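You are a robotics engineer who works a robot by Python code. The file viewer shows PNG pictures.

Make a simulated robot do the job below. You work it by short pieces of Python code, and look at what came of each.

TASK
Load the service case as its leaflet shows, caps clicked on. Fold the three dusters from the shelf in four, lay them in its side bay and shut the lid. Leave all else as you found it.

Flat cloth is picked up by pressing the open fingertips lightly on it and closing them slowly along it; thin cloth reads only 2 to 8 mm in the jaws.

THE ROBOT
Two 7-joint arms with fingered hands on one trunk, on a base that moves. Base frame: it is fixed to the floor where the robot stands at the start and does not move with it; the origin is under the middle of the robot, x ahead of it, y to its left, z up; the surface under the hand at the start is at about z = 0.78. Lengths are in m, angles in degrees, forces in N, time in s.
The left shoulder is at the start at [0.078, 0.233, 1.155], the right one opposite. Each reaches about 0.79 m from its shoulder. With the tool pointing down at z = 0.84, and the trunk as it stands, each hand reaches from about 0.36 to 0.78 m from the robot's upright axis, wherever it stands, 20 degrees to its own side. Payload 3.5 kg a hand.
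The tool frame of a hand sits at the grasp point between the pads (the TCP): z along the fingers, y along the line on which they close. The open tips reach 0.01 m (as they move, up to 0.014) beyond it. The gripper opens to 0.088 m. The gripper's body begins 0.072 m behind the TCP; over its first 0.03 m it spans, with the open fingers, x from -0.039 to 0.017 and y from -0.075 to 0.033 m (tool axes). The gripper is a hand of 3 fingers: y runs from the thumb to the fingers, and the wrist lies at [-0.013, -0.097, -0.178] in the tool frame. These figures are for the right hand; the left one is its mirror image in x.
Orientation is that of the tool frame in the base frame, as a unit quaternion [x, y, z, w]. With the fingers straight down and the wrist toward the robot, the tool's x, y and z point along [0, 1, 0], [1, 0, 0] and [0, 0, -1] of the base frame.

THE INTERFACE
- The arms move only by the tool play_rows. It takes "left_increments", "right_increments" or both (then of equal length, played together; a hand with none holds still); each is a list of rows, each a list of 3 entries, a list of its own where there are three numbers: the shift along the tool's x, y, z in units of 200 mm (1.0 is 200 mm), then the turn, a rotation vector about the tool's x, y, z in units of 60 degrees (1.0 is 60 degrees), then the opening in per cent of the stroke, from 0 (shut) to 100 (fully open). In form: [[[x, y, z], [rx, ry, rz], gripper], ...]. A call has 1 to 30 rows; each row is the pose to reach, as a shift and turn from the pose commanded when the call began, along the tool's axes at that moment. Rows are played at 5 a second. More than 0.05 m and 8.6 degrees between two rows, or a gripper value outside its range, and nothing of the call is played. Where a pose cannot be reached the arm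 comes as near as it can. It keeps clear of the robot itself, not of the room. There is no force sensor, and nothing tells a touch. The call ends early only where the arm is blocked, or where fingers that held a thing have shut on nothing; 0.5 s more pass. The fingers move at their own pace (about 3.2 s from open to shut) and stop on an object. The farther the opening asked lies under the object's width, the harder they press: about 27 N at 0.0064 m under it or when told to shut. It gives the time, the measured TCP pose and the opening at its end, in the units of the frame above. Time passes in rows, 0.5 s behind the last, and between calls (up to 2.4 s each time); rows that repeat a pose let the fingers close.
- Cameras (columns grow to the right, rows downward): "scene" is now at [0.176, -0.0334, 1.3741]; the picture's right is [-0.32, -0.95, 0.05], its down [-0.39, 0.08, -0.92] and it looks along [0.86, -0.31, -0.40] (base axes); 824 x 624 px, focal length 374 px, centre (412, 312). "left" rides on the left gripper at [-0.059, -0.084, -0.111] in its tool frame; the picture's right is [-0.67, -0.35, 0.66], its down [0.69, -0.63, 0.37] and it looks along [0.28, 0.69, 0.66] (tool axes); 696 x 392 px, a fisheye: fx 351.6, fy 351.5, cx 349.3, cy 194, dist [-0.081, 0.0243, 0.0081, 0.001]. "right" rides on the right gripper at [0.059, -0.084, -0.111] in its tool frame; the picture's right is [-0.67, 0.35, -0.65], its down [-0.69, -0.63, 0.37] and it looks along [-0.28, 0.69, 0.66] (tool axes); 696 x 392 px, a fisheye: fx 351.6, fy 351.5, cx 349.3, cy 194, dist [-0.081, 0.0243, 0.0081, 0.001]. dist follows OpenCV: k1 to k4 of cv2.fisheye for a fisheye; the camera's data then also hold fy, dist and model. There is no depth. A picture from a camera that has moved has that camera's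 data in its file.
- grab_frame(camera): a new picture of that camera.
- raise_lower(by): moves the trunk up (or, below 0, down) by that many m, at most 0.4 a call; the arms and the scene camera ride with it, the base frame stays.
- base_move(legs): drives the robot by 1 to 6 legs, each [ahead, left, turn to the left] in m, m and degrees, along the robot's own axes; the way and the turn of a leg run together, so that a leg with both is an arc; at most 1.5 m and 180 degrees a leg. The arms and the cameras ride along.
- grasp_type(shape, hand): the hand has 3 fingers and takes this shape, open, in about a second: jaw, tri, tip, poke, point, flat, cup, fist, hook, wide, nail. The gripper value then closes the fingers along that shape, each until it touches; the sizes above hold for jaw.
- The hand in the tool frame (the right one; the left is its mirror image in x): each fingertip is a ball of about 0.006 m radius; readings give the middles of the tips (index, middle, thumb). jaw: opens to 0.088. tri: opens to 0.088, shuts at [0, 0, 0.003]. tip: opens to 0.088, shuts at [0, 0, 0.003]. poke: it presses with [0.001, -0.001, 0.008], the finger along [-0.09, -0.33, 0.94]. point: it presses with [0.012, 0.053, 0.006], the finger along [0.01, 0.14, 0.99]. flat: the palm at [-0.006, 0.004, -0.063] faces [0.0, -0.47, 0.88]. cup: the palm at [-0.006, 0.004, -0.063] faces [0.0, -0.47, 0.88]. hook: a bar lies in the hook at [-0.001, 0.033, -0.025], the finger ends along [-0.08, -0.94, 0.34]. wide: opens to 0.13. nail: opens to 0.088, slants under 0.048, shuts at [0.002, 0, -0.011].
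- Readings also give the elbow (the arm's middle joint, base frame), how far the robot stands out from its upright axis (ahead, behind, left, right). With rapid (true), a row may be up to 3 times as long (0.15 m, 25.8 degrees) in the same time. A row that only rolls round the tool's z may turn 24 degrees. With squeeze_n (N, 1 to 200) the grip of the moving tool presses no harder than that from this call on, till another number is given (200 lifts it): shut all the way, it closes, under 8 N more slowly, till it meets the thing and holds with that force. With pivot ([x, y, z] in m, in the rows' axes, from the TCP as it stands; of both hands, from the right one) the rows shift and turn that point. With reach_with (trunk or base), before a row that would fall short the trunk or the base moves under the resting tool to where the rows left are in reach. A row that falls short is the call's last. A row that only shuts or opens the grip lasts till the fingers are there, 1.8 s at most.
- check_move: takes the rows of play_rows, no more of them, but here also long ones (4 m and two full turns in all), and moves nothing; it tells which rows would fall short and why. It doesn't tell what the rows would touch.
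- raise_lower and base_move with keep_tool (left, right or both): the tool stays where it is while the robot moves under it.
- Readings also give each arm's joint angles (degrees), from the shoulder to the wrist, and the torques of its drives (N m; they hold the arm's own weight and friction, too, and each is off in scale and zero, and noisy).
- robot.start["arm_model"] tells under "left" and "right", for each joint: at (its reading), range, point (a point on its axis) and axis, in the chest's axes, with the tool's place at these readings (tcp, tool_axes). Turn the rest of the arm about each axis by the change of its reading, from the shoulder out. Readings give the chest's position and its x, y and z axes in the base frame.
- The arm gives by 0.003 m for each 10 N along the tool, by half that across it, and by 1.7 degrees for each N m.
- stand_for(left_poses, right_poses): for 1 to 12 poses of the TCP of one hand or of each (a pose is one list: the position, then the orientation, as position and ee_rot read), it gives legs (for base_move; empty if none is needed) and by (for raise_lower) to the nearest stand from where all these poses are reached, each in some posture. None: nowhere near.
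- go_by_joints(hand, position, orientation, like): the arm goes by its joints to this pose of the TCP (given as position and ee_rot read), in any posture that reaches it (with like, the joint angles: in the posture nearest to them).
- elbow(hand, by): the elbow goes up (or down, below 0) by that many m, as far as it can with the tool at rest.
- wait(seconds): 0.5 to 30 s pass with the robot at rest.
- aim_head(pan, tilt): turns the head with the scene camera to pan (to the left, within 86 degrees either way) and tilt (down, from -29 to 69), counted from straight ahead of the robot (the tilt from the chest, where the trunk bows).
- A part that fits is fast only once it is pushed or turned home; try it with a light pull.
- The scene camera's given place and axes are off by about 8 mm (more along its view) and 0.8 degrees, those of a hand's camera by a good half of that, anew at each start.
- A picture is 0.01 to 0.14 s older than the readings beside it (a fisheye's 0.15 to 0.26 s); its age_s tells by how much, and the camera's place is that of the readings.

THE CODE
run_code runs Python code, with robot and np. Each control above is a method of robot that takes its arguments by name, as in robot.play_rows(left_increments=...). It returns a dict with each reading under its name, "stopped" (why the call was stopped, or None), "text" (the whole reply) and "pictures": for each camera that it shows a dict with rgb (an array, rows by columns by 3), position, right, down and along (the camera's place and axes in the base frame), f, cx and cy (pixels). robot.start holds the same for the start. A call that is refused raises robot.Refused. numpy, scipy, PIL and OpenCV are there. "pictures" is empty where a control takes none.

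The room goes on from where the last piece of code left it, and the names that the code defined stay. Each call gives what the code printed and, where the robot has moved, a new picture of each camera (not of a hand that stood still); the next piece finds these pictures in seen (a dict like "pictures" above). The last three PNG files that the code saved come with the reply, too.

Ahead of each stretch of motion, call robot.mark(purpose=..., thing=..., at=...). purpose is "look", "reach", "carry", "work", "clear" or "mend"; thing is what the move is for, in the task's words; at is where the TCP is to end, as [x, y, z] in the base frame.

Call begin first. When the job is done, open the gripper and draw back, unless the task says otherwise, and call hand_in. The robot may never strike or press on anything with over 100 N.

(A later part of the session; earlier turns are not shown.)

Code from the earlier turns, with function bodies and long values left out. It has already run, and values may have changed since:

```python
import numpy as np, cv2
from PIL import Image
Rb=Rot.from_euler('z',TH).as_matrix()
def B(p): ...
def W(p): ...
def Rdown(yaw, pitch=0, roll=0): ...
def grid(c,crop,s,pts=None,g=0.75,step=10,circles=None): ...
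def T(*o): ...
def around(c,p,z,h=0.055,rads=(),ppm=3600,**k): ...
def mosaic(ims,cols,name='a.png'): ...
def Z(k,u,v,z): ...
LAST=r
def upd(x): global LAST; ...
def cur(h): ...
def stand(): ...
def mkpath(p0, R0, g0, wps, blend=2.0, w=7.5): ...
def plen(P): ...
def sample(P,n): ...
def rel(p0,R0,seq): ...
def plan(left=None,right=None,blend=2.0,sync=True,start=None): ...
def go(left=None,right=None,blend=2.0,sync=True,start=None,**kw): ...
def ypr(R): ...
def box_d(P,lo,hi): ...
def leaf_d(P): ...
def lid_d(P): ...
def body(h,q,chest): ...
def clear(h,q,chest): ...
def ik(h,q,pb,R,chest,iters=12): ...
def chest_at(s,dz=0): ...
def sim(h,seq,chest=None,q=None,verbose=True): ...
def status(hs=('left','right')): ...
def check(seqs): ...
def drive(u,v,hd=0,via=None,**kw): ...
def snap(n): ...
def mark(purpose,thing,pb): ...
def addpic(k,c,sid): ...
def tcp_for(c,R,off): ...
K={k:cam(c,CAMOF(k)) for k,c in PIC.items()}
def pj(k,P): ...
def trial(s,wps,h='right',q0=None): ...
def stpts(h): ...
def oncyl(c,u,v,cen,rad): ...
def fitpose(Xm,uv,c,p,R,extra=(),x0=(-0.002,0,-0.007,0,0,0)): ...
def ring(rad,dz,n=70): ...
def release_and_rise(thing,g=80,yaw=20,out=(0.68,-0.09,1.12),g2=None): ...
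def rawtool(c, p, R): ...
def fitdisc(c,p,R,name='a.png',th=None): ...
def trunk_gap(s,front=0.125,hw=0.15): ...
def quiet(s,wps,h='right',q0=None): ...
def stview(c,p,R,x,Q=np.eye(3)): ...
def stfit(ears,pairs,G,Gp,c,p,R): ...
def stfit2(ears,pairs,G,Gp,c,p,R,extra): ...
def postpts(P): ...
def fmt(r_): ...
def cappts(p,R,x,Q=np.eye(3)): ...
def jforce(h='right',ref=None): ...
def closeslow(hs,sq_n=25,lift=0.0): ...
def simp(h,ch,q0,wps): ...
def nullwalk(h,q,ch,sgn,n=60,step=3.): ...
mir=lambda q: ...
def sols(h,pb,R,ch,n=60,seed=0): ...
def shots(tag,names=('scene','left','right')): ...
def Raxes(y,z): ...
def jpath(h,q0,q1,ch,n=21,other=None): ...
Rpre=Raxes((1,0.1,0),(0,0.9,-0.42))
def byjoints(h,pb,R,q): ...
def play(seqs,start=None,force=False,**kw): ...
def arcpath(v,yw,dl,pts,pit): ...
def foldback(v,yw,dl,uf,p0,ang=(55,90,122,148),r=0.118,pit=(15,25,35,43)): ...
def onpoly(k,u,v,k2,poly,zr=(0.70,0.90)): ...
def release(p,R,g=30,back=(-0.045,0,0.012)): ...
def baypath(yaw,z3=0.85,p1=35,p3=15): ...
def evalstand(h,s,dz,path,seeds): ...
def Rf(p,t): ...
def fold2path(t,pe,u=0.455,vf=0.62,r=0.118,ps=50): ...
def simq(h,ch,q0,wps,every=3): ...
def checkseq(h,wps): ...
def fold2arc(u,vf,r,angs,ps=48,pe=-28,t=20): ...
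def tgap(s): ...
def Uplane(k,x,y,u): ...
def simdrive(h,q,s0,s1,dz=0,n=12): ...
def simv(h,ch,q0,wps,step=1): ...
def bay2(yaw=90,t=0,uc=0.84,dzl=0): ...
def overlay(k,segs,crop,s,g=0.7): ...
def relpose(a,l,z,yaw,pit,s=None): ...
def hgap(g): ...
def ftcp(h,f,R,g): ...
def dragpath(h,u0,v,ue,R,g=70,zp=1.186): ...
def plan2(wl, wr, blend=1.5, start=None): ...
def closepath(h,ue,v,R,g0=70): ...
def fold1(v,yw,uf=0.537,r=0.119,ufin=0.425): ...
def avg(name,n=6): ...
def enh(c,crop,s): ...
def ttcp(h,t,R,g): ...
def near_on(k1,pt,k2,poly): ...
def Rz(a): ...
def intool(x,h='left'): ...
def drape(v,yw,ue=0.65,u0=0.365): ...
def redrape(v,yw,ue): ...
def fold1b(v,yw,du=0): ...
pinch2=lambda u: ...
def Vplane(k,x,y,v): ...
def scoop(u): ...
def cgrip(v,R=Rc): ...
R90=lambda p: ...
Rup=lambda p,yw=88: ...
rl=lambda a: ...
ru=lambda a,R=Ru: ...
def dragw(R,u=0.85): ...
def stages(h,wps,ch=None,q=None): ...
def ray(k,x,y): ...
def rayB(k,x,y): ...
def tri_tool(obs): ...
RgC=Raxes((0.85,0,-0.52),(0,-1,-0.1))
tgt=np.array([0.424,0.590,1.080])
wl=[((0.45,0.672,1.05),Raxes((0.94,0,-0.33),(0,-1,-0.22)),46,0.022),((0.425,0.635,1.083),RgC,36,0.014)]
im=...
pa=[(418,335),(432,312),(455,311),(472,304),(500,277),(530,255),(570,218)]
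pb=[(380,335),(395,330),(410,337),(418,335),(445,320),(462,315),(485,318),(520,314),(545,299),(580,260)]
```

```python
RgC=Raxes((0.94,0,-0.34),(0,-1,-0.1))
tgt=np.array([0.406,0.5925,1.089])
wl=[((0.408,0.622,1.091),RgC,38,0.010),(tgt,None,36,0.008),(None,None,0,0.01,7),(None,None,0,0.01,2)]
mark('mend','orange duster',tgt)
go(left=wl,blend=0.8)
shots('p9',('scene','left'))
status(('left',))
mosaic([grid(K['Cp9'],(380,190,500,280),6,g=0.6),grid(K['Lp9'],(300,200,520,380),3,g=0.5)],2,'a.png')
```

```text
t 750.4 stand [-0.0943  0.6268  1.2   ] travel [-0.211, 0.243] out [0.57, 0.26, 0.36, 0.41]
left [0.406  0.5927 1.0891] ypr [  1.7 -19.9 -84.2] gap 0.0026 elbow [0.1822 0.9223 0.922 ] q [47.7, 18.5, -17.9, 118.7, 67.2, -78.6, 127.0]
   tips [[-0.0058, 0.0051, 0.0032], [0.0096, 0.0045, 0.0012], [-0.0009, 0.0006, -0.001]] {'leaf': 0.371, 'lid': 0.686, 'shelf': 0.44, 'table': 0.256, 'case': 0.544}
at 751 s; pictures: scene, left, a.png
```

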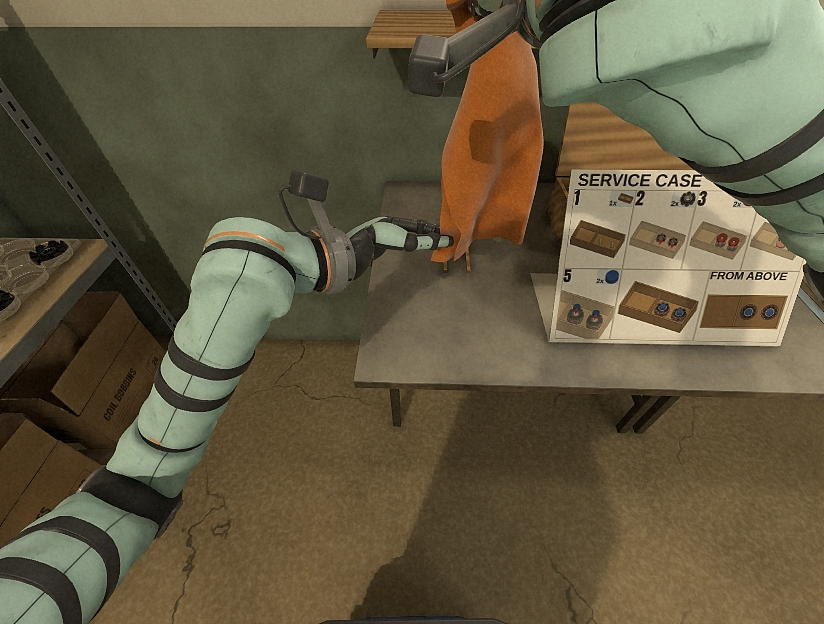

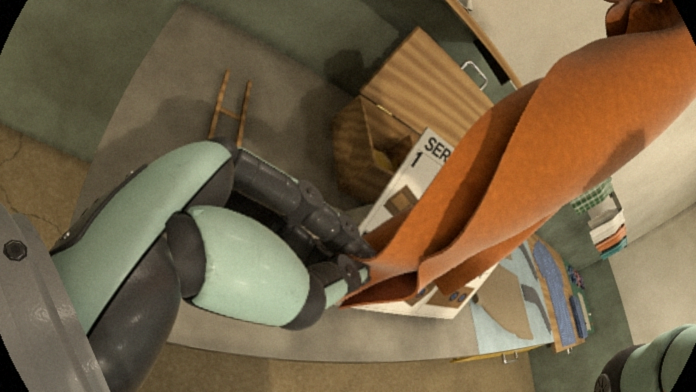

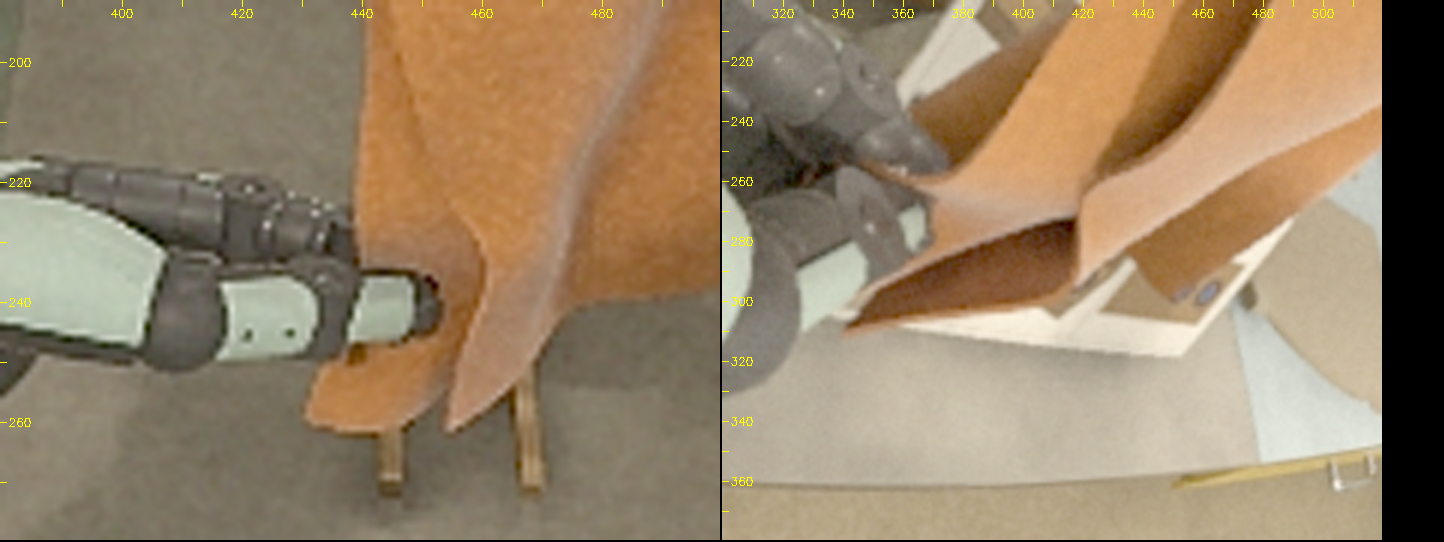

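```python
wl=[((0.45,0.675,1.13),Raxes((0.9,-0.4,0),(-0.1,-0.8,-0.55)),0,0.018),((0.48,0.665,1.21),Rdown(-65,32),0,0.018)]
wr=[((0.46,0.505,1.21),Rdown(15,50),0,0.018),((0.47,0.50,1.10),Rdown(25,42),0,0.018)]
ql=stages('left',wl);qr=stages('right',wr)
wr2=[((0.47,0.50,1.10),None,40,0.01,6),((0.455,0.465,1.115),Rdown(20,40),50,0.015),((0.45,0.44,1.04),Rpre,50,0.025)]
stages('right',wr2,q=qr)
mark('mend','orange duster',(0.48,0.665,1.21))
play(plan2(wl,wr,blend=2))
shots('p10',('scene',))
status()
```

```text
[0.45  0.675 1.13 ] err 0.0002 ext 0.408 dq 9 margin J4 26 leaf 0.374 lid 0.686 shelf 0.377 table 0.259 case 0.546 q [ 61  35 -12 104  94 -81  78] elb [0.22 0.99 1.01]
[0.48  0.665 1.21 ] err 0.0001 ext 0.470 dq 7 margin J4 41 leaf 0.421 lid 0.696 shelf 0.361 table 0.324 case 0.596 q [ 79  30 -10  86 106 -91  14] elb [0.27 0.94 1.09]
[0.46  0.505 1.21 ] err 0.0001 ext 0.344 dq 4 margin J4 16 leaf 0.320 lid 0.636 shelf 0.436 table 0.333 case 0.488 q [ 73  62 -32 128  51 -85  87] elb [0.21 0.19 1.12]
[0.47 0.5  1.1 ] err 0.0001 ext 0.318 dq 4 margin J4 15 leaf 0.248 lid 0.581 shelf 0.410 table 0.319 case 0.427 q [ 59  66 -35 126  45 -61  74] elb [0.18 0.16 1.08]
[0.47 0.5  1.1 ] err 0.0000 ext 0.318 dq 0 margin J4 18 leaf 0.248 lid 0.581 shelf 0.410 table 0.319 case 0.427 q [ 59  66 -35 126  45 -61  74] elb [0.18 0.16 1.08]
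[0.455 0.465 1.115] err 0.0002 ext 0.316 dq 2 margin J4 14 leaf 0.249 lid 0.582 shelf 0.411 table 0.322 case 0.429 q [ 58  73 -31 130  51 -66  79] elb [0.16 0.14 1.11]
[0.45 0.44 1.04] err 0.0002 ext 0.392 dq 10 margin J4 14 leaf 0.175 lid 0.512 shelf 0.398 table 0.253 case 0.335 q [ 40  74 -26 108 115 -33  52] elb [0.11 0.12 1.07]
t 755.0 stand [-0.0943  0.6268  1.2   ] travel [-0.211, 0.243] out [0.6, 0.26, 0.37, 0.54]
left [0.4795 0.663  1.2101] ypr [-65.   32.1   0.4] gap 0.0 elbow [0.2673 0.9361 1.088 ] q [79.4, 29.9, -9.1, 86.9, 105.2, -92.4, 15.5]
   tips [[-0.0055, 0.0039, 0.0031], [0.0095, 0.0029, 0.0011], [0.0012, 0.0034, -0.0011]] {'leaf': 0.431, 'lid': 0.699, 'shelf': 0.368, 'table': 0.332, 'case': 0.623}
right [0.4696 0.5    1.1006] ypr [24.8 41.9  0.4] gap 0.0029 elbow [0.1781 0.1618 1.083 ] q [58.7, 65.8, -33.4, 126.8, 45.7, -61.9, 74.1]
   tips [[0.0043, 0.0089, 0.0044], [-0.0112, 0.0065, 0.0032], [0.0012, -0.0041, 0.0009]] {'leaf': 0.253, 'lid': 0.585, 'shelf': 0.413, 'table': 0.318, 'case': 0.432}
at 755 s; pictures: scene, right, left
```

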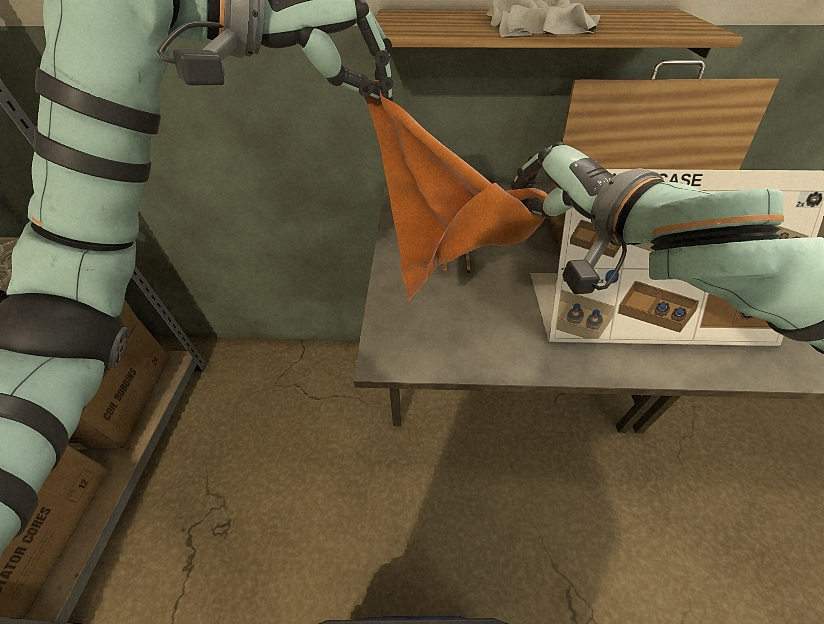

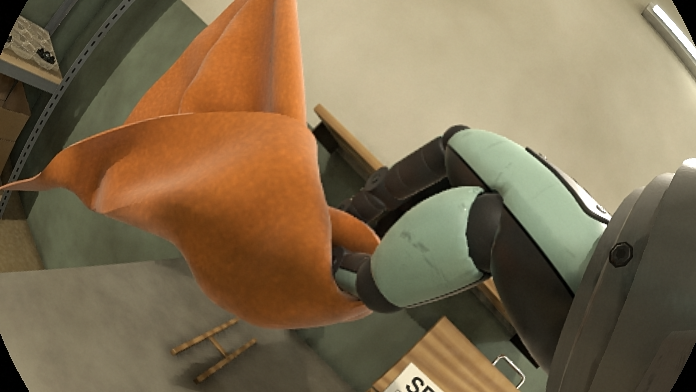

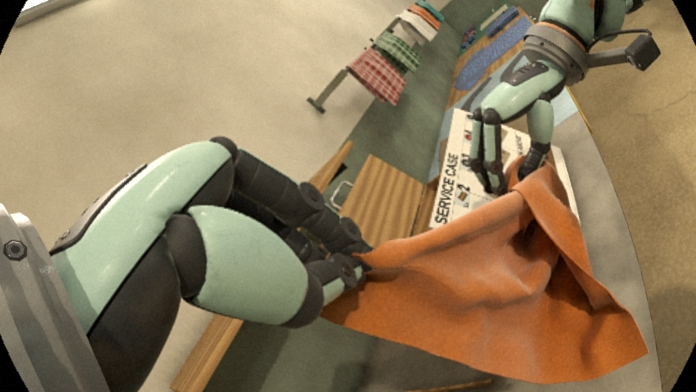

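```python
shots('p10')
mosaic([grid(K['Cp10'],(330,50,430,140),7,g=0.6),grid(K['Lp10'],(290,210,420,340),5,g=0.5)],2,'a.png')
```

```text
at 758 s; pictures: a.png
```

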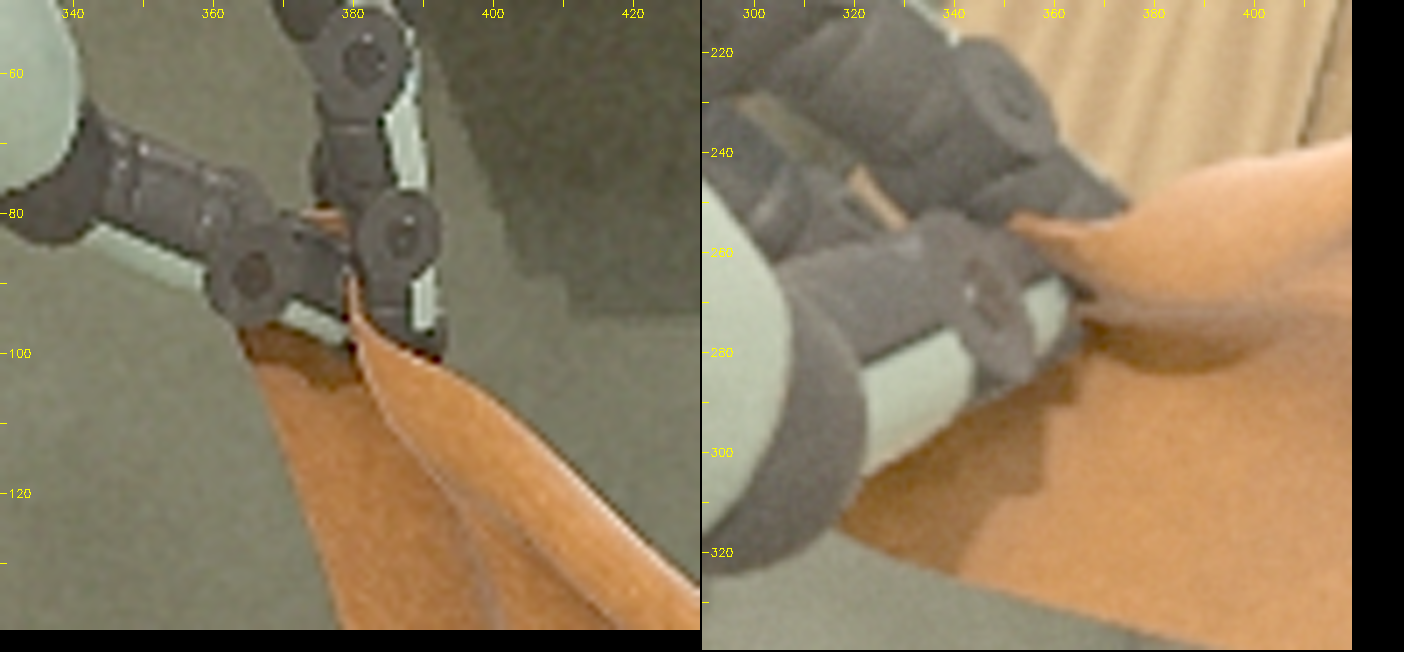

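```python
wr2=[((0.47,0.50,1.10),None,40,0.01,6),((0.45,0.46,1.11),Rdown(25,38),50,0.015),((0.45,0.45,1.02),Rpre,50,0.025)]
stages('right',wr2)
mark('mend','orange duster',(0.45,0.45,1.02))
x=go(right=wr2)
shots('p11')
status()
```

```text
[0.47 0.5  1.1 ] err 0.0000 ext 0.318 dq 0 margin J4 17 leaf 0.247 lid 0.580 shelf 0.409 table 0.316 case 0.427 q [ 58  65 -34 126  45 -61  74] elb [0.18 0.16 1.08]
[0.45 0.46 1.11] err 0.0002 ext 0.317 dq 3 margin J4 15 leaf 0.248 lid 0.581 shelf 0.411 table 0.319 case 0.428 q [ 57  77 -31 129  56 -57  71] elb [0.14 0.13 1.12]
[0.45 0.45 1.02] err 0.0002 ext 0.390 dq 9 margin J4 16 leaf 0.165 lid 0.507 shelf 0.401 table 0.233 case 0.327 q [ 40  73 -29 109 112 -29  52] elb [0.11 0.12 1.06]
t 765.3 stand [-0.0943  0.6268  1.2   ] travel [-0.211, 0.243] out [0.6, 0.26, 0.37, 0.58]
left [0.4795 0.6637 1.2106] ypr [-64.9  32.    0.3] gap 0.0 elbow [0.2672 0.9371 1.088 ] q [79.4, 30.1, -9.1, 86.9, 105.3, -92.4, 15.6]
   tips [[-0.0057, 0.0048, 0.0046], [0.0065, 0.0038, 0.0026], [-0.0009, 0.0018, -0.0002]] {'leaf': 0.432, 'lid': 0.7, 'shelf': 0.369, 'table': 0.333, 'case': 0.624}
right [0.4505 0.4494 1.0201] ypr [ 1.2  2.4 64.5] gap 0.0433 elbow [0.1123 0.1227 1.069 ] q [40.1, 73.9, -29.6, 109.2, 111.8, -29.2, 52.3]
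   tips [[0.0042, 0.0281, 0.003], [-0.0102, 0.0282, 0.0025], [0.0, -0.0293, 0.0028]] {'leaf': 0.169, 'lid': 0.511, 'shelf': 0.404, 'table': 0.236, 'case': 0.331}
at 766 s; pictures: scene, right
```

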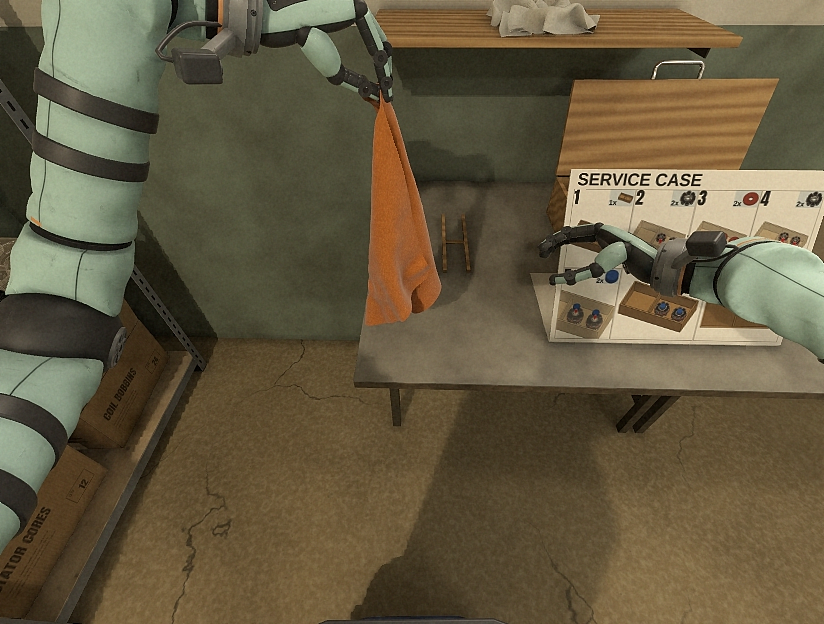

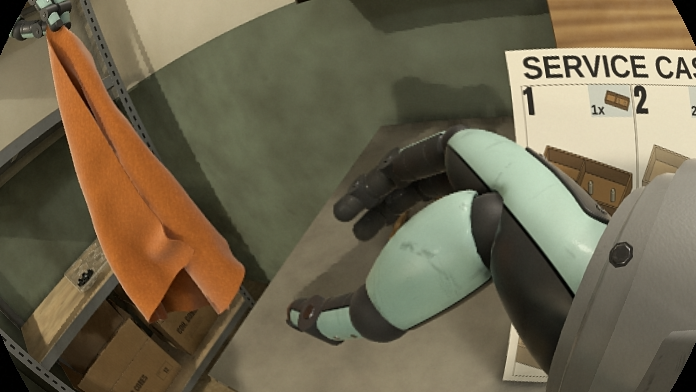

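```python
shots('p12')
mosaic([grid(K['Cp12'],(340,80,470,340),3,g=0.6),grid(K['Rp12'],(20,10,280,340),3,g=0.55)],2,'a.png')
Image.fromarray(grid(K['Lp12'],(300,150,696,392),3,g=0.55)).save('b.png')
```

```text
at 768 s; pictures: a.png, b.png
```

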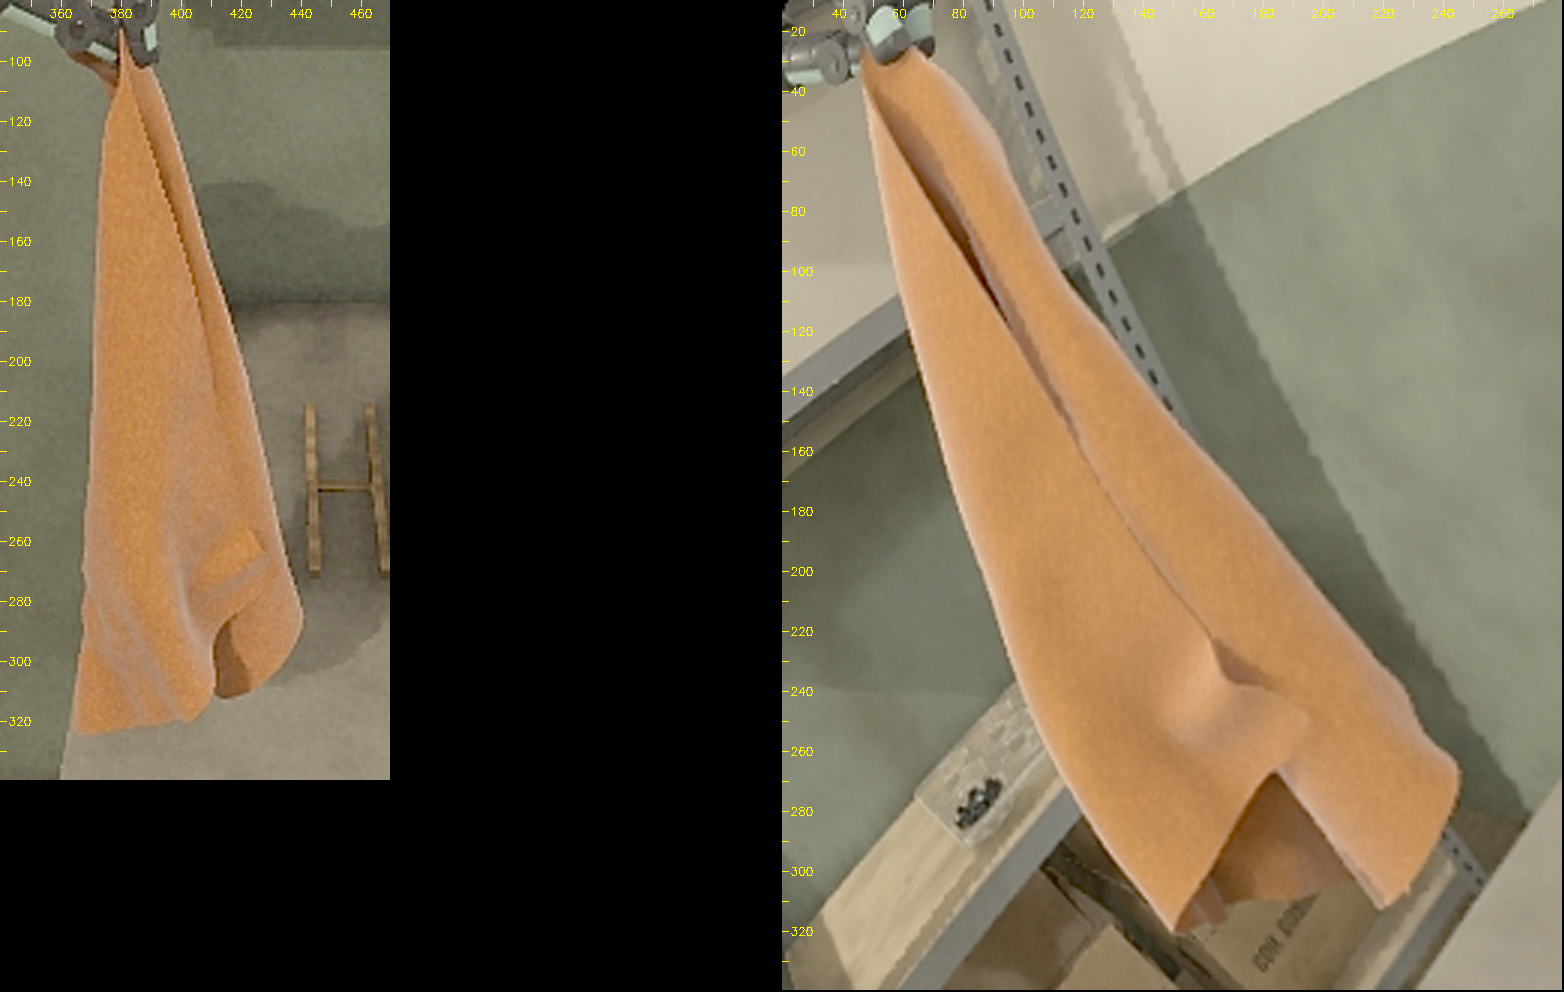

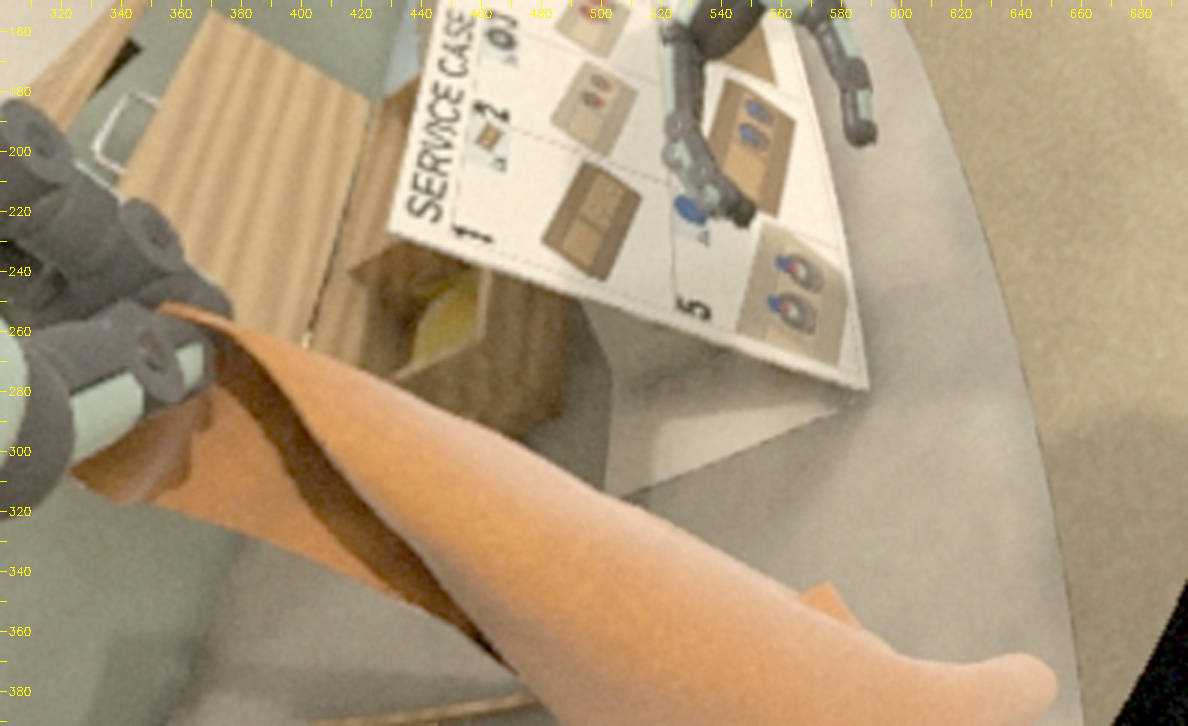

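```python
print('A',T(('Cp12',430,267),('Rp12',195,250)),T(('Cp12',430,267),('Lp12',576,343)))
print('kink',T(('Cp12',423,256),('Rp12',168,237)))
print('low',near_on('Cp12',(412,290),'Rp12',[(195,250),(182,268),(168,290),(151,320)]))
print('low2',near_on('Cp12',(405,320),'Rp12',[(195,250),(182,268),(168,290),(151,320)]))
print('edge',near_on('Cp12',(413,220),'Rp12',[(100,128),(125,170),(163,223),(168,237)]))
print('lobe',near_on('Cp12',(441,285),'Rp12',[(228,238),(245,265),(237,290),(220,312),(185,268)]))
print('lobe',near_on('Cp12',(415,313),'Rp12',[(245,265),(237,290),(220,312),(185,268)]))
mosaic([grid(K['Cp12'],(380,220,460,330),8,g=0.8),grid(K['Rp12'],(130,200,260,330),7,g=0.8)],2,'a.png')
```

```text
A (array([0.4742, 0.6065, 0.9885]), array([0.0031, 0.0031])) (array([0.4618, 0.6076, 1.0032]), array([0.0001, 0.0001]))
kink (array([0.4662, 0.6167, 1.0119]), array([0.0054, 0.0054]))
low (np.float64(0.0), array([0.4522, 0.6322, 0.9688]), array([176.4, 276.8]))
low2 (np.float64(0.0003), array([0.4067, 0.6413, 0.9565]), array([151., 320.]))
edge (np.float64(0.0002), array([0.4682, 0.6305, 1.0738]), array([123.125, 166.85 ]))
lobe (np.float64(0.0001), array([0.4877, 0.5886, 0.9452]), array([242.2 , 273.75]))
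lobe (np.float64(0.0001), array([0.4628, 0.6281, 0.9086]), array([220.425, 311.45 ]))
at 768 s; pictures: a.png
```

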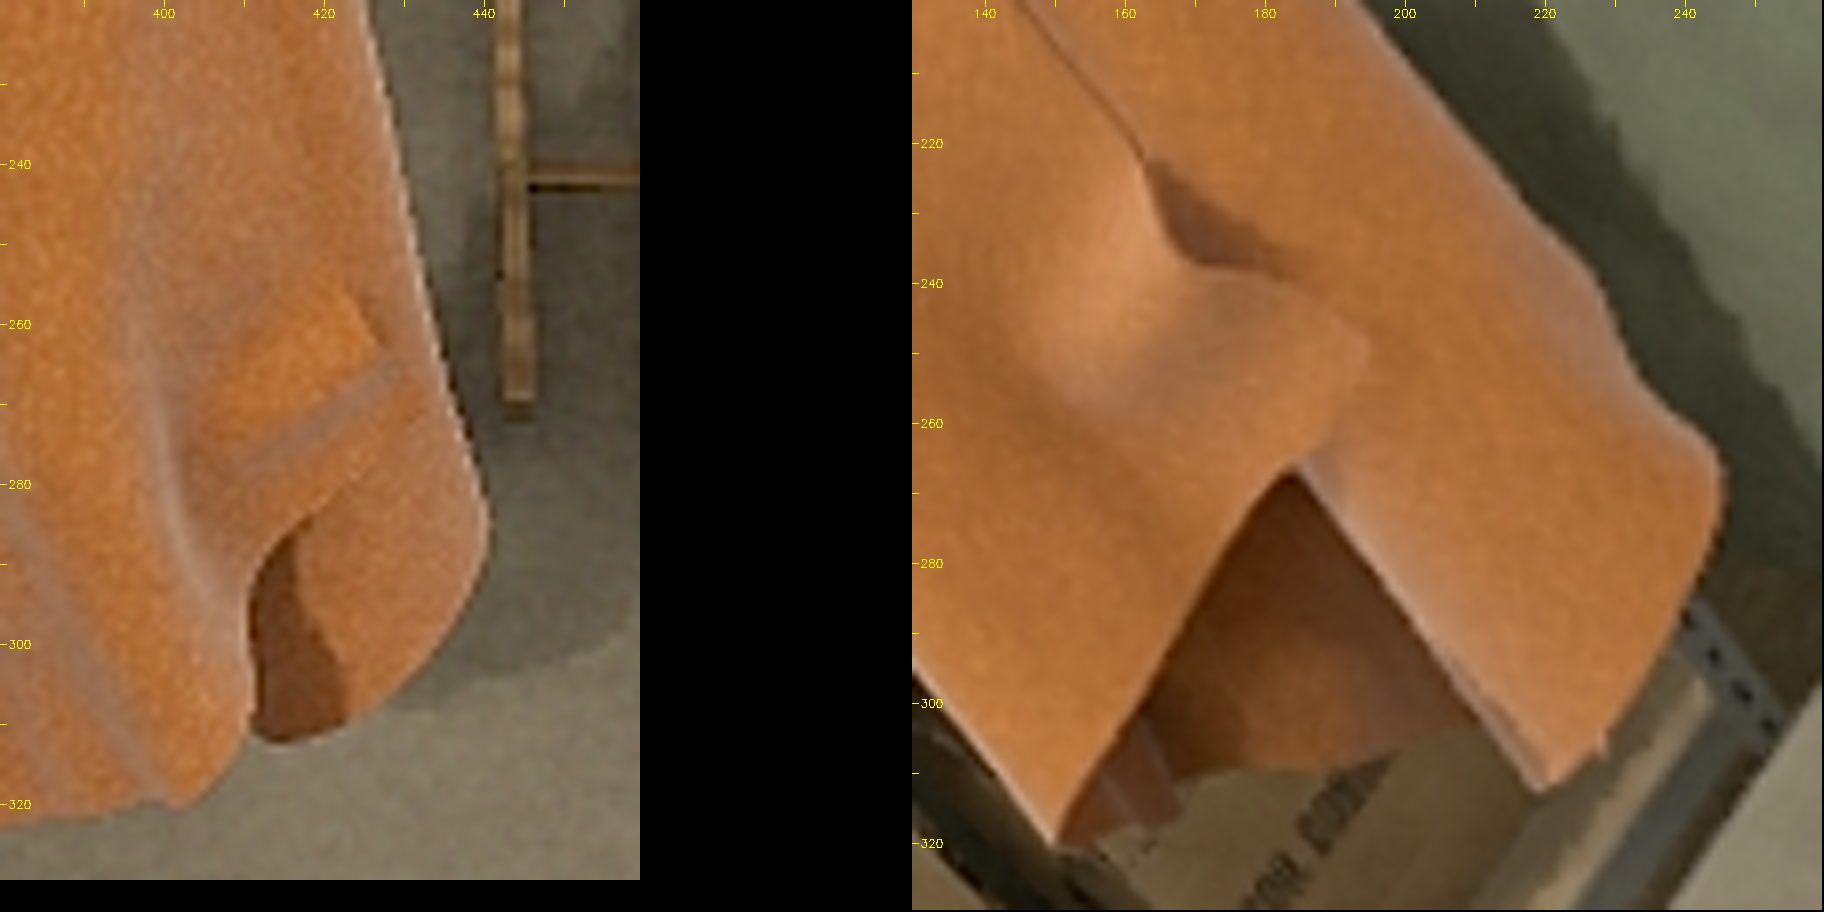

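```python
RgA=Rz(10)@Raxes((1,0,0),(0,0.96,-0.28))
p1=ftcp('right',(0.462,0.575,0.955),RgA,34);p2=ftcp('right',(0.466,0.612,0.951),RgA,34)
wr=[((0.44,0.52,0.975),RgA,36,0.024),(p1,None,34,0.016),(p2,None,34,0.009)]
stages('right',wr)
mark('mend','orange duster',(0.462,0.62,0.988))
go(right=wr)
shots('p13')
status(('right',))
mosaic([grid(K['Cp13'],(360,220,500,350),6,g=0.7),grid(K['Rp13'],(150,100,420,392),3,g=0.7)],2,'a.png')
```

```text
[0.44  0.52  0.975] err 0.0001 ext 0.415 dq 5 margin J4 35 leaf 0.139 lid 0.501 shelf 0.405 table 0.173 case 0.320 q [ 39  56 -31 102 120 -34  39] elb [0.14 0.17 0.99]
[0.442 0.569 0.958] err 0.0001 ext 0.417 dq 3 margin J4 42 leaf 0.140 lid 0.502 shelf 0.417 table 0.155 case 0.321 q [ 44  52 -38 101 109 -27  45] elb [0.16 0.19 0.98]
[0.446 0.606 0.954] err 0.0002 ext 0.422 dq 2 margin J4 43 leaf 0.149 lid 0.512 shelf 0.420 table 0.151 case 0.328 q [ 48  49 -44 100 100 -23  52] elb [0.18 0.21 0.99]
t 770.8 stand [-0.0943  0.6268  1.2   ] travel [-0.211, 0.243] out [0.6, 0.26, 0.37, 0.5]
right [0.4469 0.607  0.9543] ypr [ 9.5 -0.2 74. ] gap 0.0304 elbow [0.1796 0.2101 0.987 ] q [48.2, 48.9, -44.3, 101.1, 96.5, -22.6, 55.9]
   tips [[0.0049, 0.0217, 0.0034], [-0.0084, 0.0197, 0.0035], [-0.0007, -0.0223, 0.0028]] {'leaf': 0.157, 'lid': 0.524, 'shelf': 0.421, 'table': 0.154, 'case': 0.338}
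at 771 s; pictures: scene, right, a.png
```

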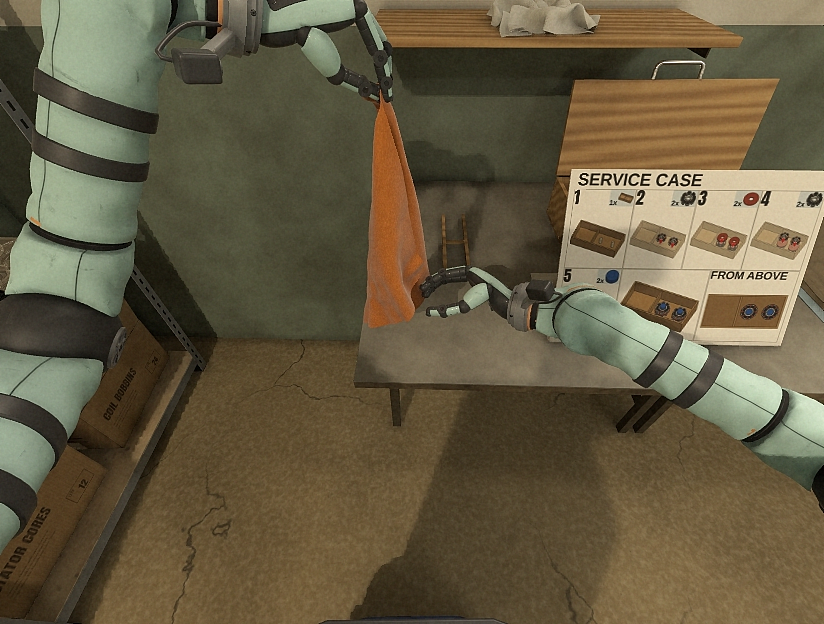

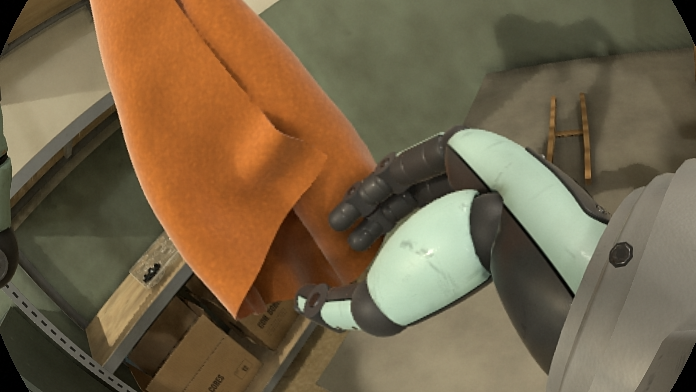

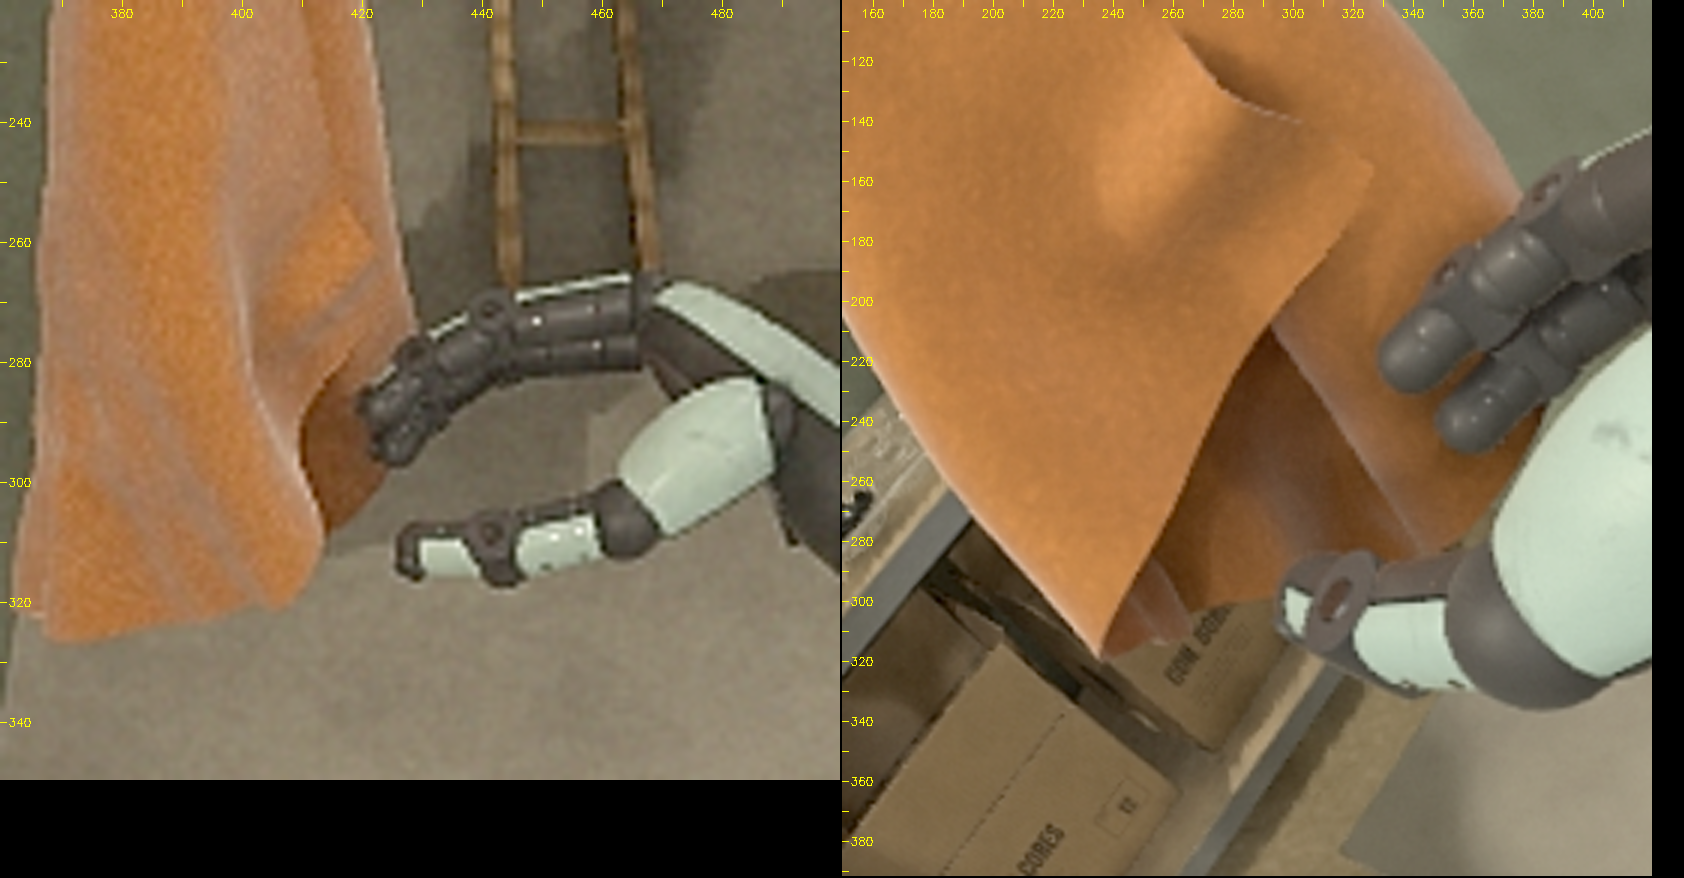

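```python
print('A',T(('Cp13',424,264),('Rp13',326,155)))
poly=[(326,155),(312,182),(290,210),(272,240),(255,280),(236,318)]
for pt in [(418,278),(412,286),(410,295),(414,310)]: print(pt,near_on('Cp13',pt,'Rp13',poly))
print('kink',near_on('Cp13',(418,253),'Rp13',[(258,108),(275,130),(302,141),(326,155)]))
print('index',T(('Cp13',423,288),('Rp13',339,218)),'model',cur('right')[0]+(Rb.T@cur('right')[1])@np.array(LAST['right_fingertips'][0]))
```

```text
A (array([0.4858, 0.6162, 0.9858]), array([0.002, 0.002]))
(418, 278) (np.float64(0.0), array([0.4691, 0.6244, 0.9764]), array([305.95, 189.7 ]))
(412, 286) (np.float64(0.0), array([0.4581, 0.6328, 0.9711]), array([287.75, 213.75]))
(410, 295) (np.float64(0.0001), array([0.4438, 0.6355, 0.9673]), array([272., 240.]))
(414, 310) (np.float64(0.0001), array([0.4183, 0.6296, 0.964 ]), array([251.675, 286.65 ]))
kink (np.float64(0.0), array([0.4722, 0.6246, 1.0191]), array([260.975, 111.85 ]))
index (array([0.4702, 0.6169, 0.9561]), array([0.0004, 0.0004])) model [0.4676 0.6152 0.958 ]
at 771 s; pictures: none, as the robot has not moved
```

```python
RgA=Rz(32)@Raxes((1,0,0),(0,0.96,-0.28))
wr=[(ftcp('right',(0.470,0.642,0.950),RgA,28),RgA,28,0.008),(ftcp('right',(0.473,0.642,0.984),RgA,28),None,28,0.009)]
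stages('right',wr)
go(right=wr,blend=0.8)
shots('p14')
status(('right',))
mosaic([grid(K['Cp14'],(360,220,500,350),6,g=0.7),grid(K['Rp14'],(150,100,420,392),3,g=0.7)],2,'a.png')
```

```text
[0.456 0.63  0.953] err 0.0001 ext 0.503 dq 10 margin J5 27 leaf 0.084 lid 0.442 shelf 0.358 table 0.148 case 0.264 q [ 55  34 -37  74 137 -60  25] elb [0.22 0.28 0.98]
[0.459 0.63  0.987] err 0.0001 ext 0.502 dq 1 margin J5 27 leaf 0.085 lid 0.443 shelf 0.342 table 0.151 case 0.265 q [ 58  37 -37  77 137 -60  30] elb [0.23 0.28 0.99]
t 773.5 stand [-0.0943  0.6268  1.2   ] travel [-0.211, 0.243] out [0.62, 0.26, 0.37, 0.44]
right [0.4576 0.6305 0.9864] ypr [32.3 -0.1 73.6] gap 0.0268 elbow [0.2261 0.2746 0.992 ] q [57.9, 36.7, -36.2, 78.0, 135.9, -60.0, 30.9]
   tips [[0.0052, 0.018, 0.0022], [-0.0088, 0.0186, 0.0028], [-0.0001, -0.019, 0.0017]] {'leaf': 0.102, 'lid': 0.451, 'shelf': 0.343, 'table': 0.184, 'case': 0.279}
at 774 s; pictures: scene, right, a.png
```

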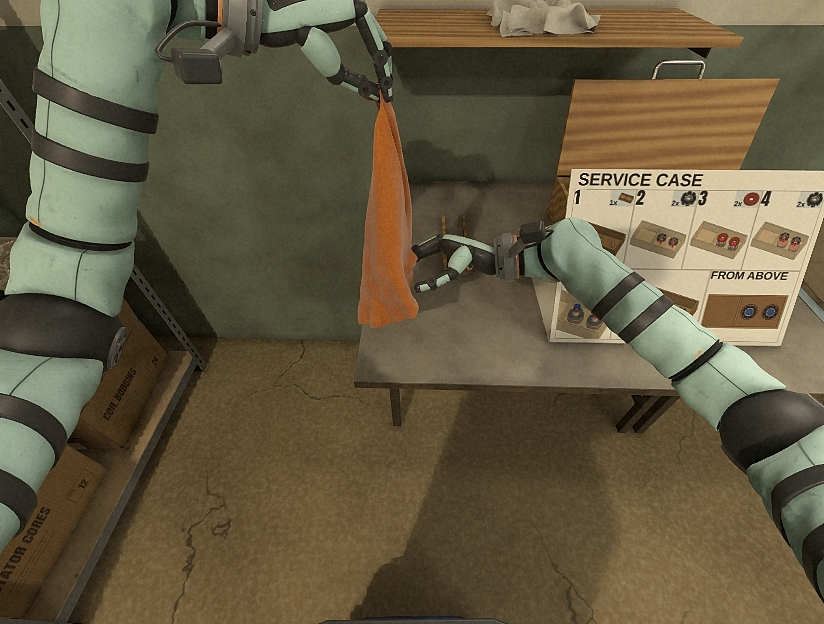

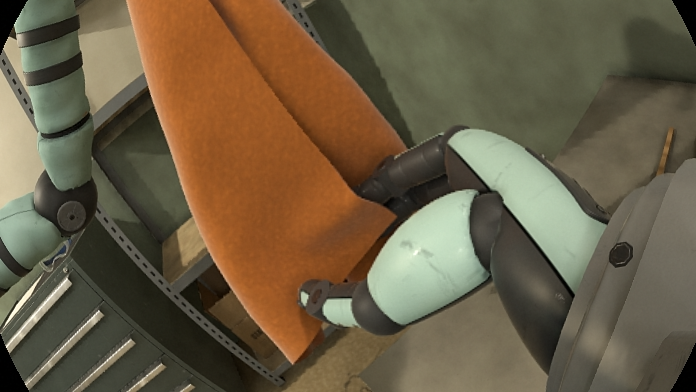

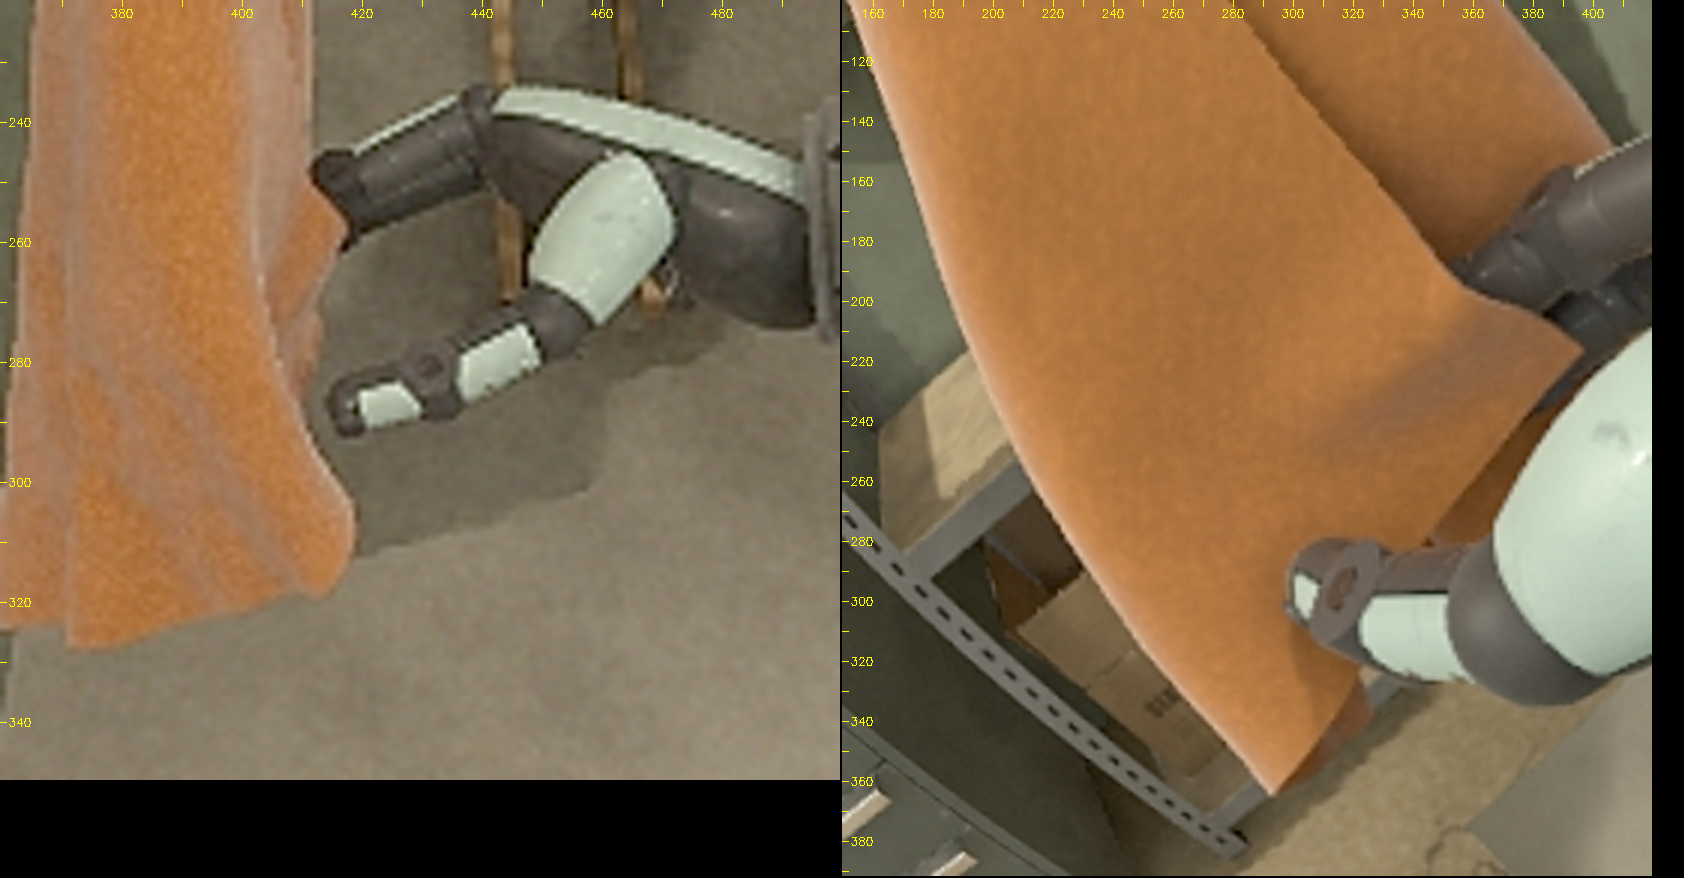

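```python
p=cur('right')[0];y=(Rb.T@RgA)[:,1];z=(Rb.T@RgA)[:,2]
wr=[(p+0.006*y+0.002*z+[0,0,0.002],RgA,0,0.01,6),(None,None,0,0.01,2),((0.465,0.575,1.02),Rz(10)@Rpre,0,0.014)]
stages('right',[w for w in wr if w[0] is not None])
go(right=wr,blend=0.8)
shots('p15')
status(('right',))
mosaic([grid(K['Cp15'],(340,180,500,350),5,g=0.7),grid(K['Rp15'],(150,100,420,392),3,g=0.7)],2,'a.png')
```

```text
[0.462 0.635 0.988] err 0.0000 ext 0.499 dq 0 margin J5 28 leaf 0.098 lid 0.447 shelf 0.339 table 0.182 case 0.275 q [ 59  35 -36  76 136 -60  30] elb [0.23 0.28 0.99]
[0.465 0.575 1.02 ] err 0.0001 ext 0.494 dq 7 margin J5 29 leaf 0.102 lid 0.450 shelf 0.341 table 0.185 case 0.278 q [ 58  57 -44 102 103 -33  59] elb [0.2  0.19 1.05]
t 778.6 stand [-0.0943  0.6268  1.2   ] travel [-0.211, 0.243] out [0.6, 0.26, 0.37, 0.52]
right [0.4651 0.5739 1.0196] ypr [11.   2.3 65.3] gap 0.0 elbow [0.1948 0.1874 1.053 ] q [58.5, 58.4, -44.8, 102.4, 103.2, -31.2, 59.3]
   tips [[0.0045, 0.0002, 0.0032], [-0.0097, 0.0013, 0.0032], [-0.0023, -0.0056, 0.003]] {'leaf': 0.173, 'lid': 0.515, 'shelf': 0.376, 'table': 0.234, 'case': 0.347}
at 779 s; pictures: scene, right, a.png
```

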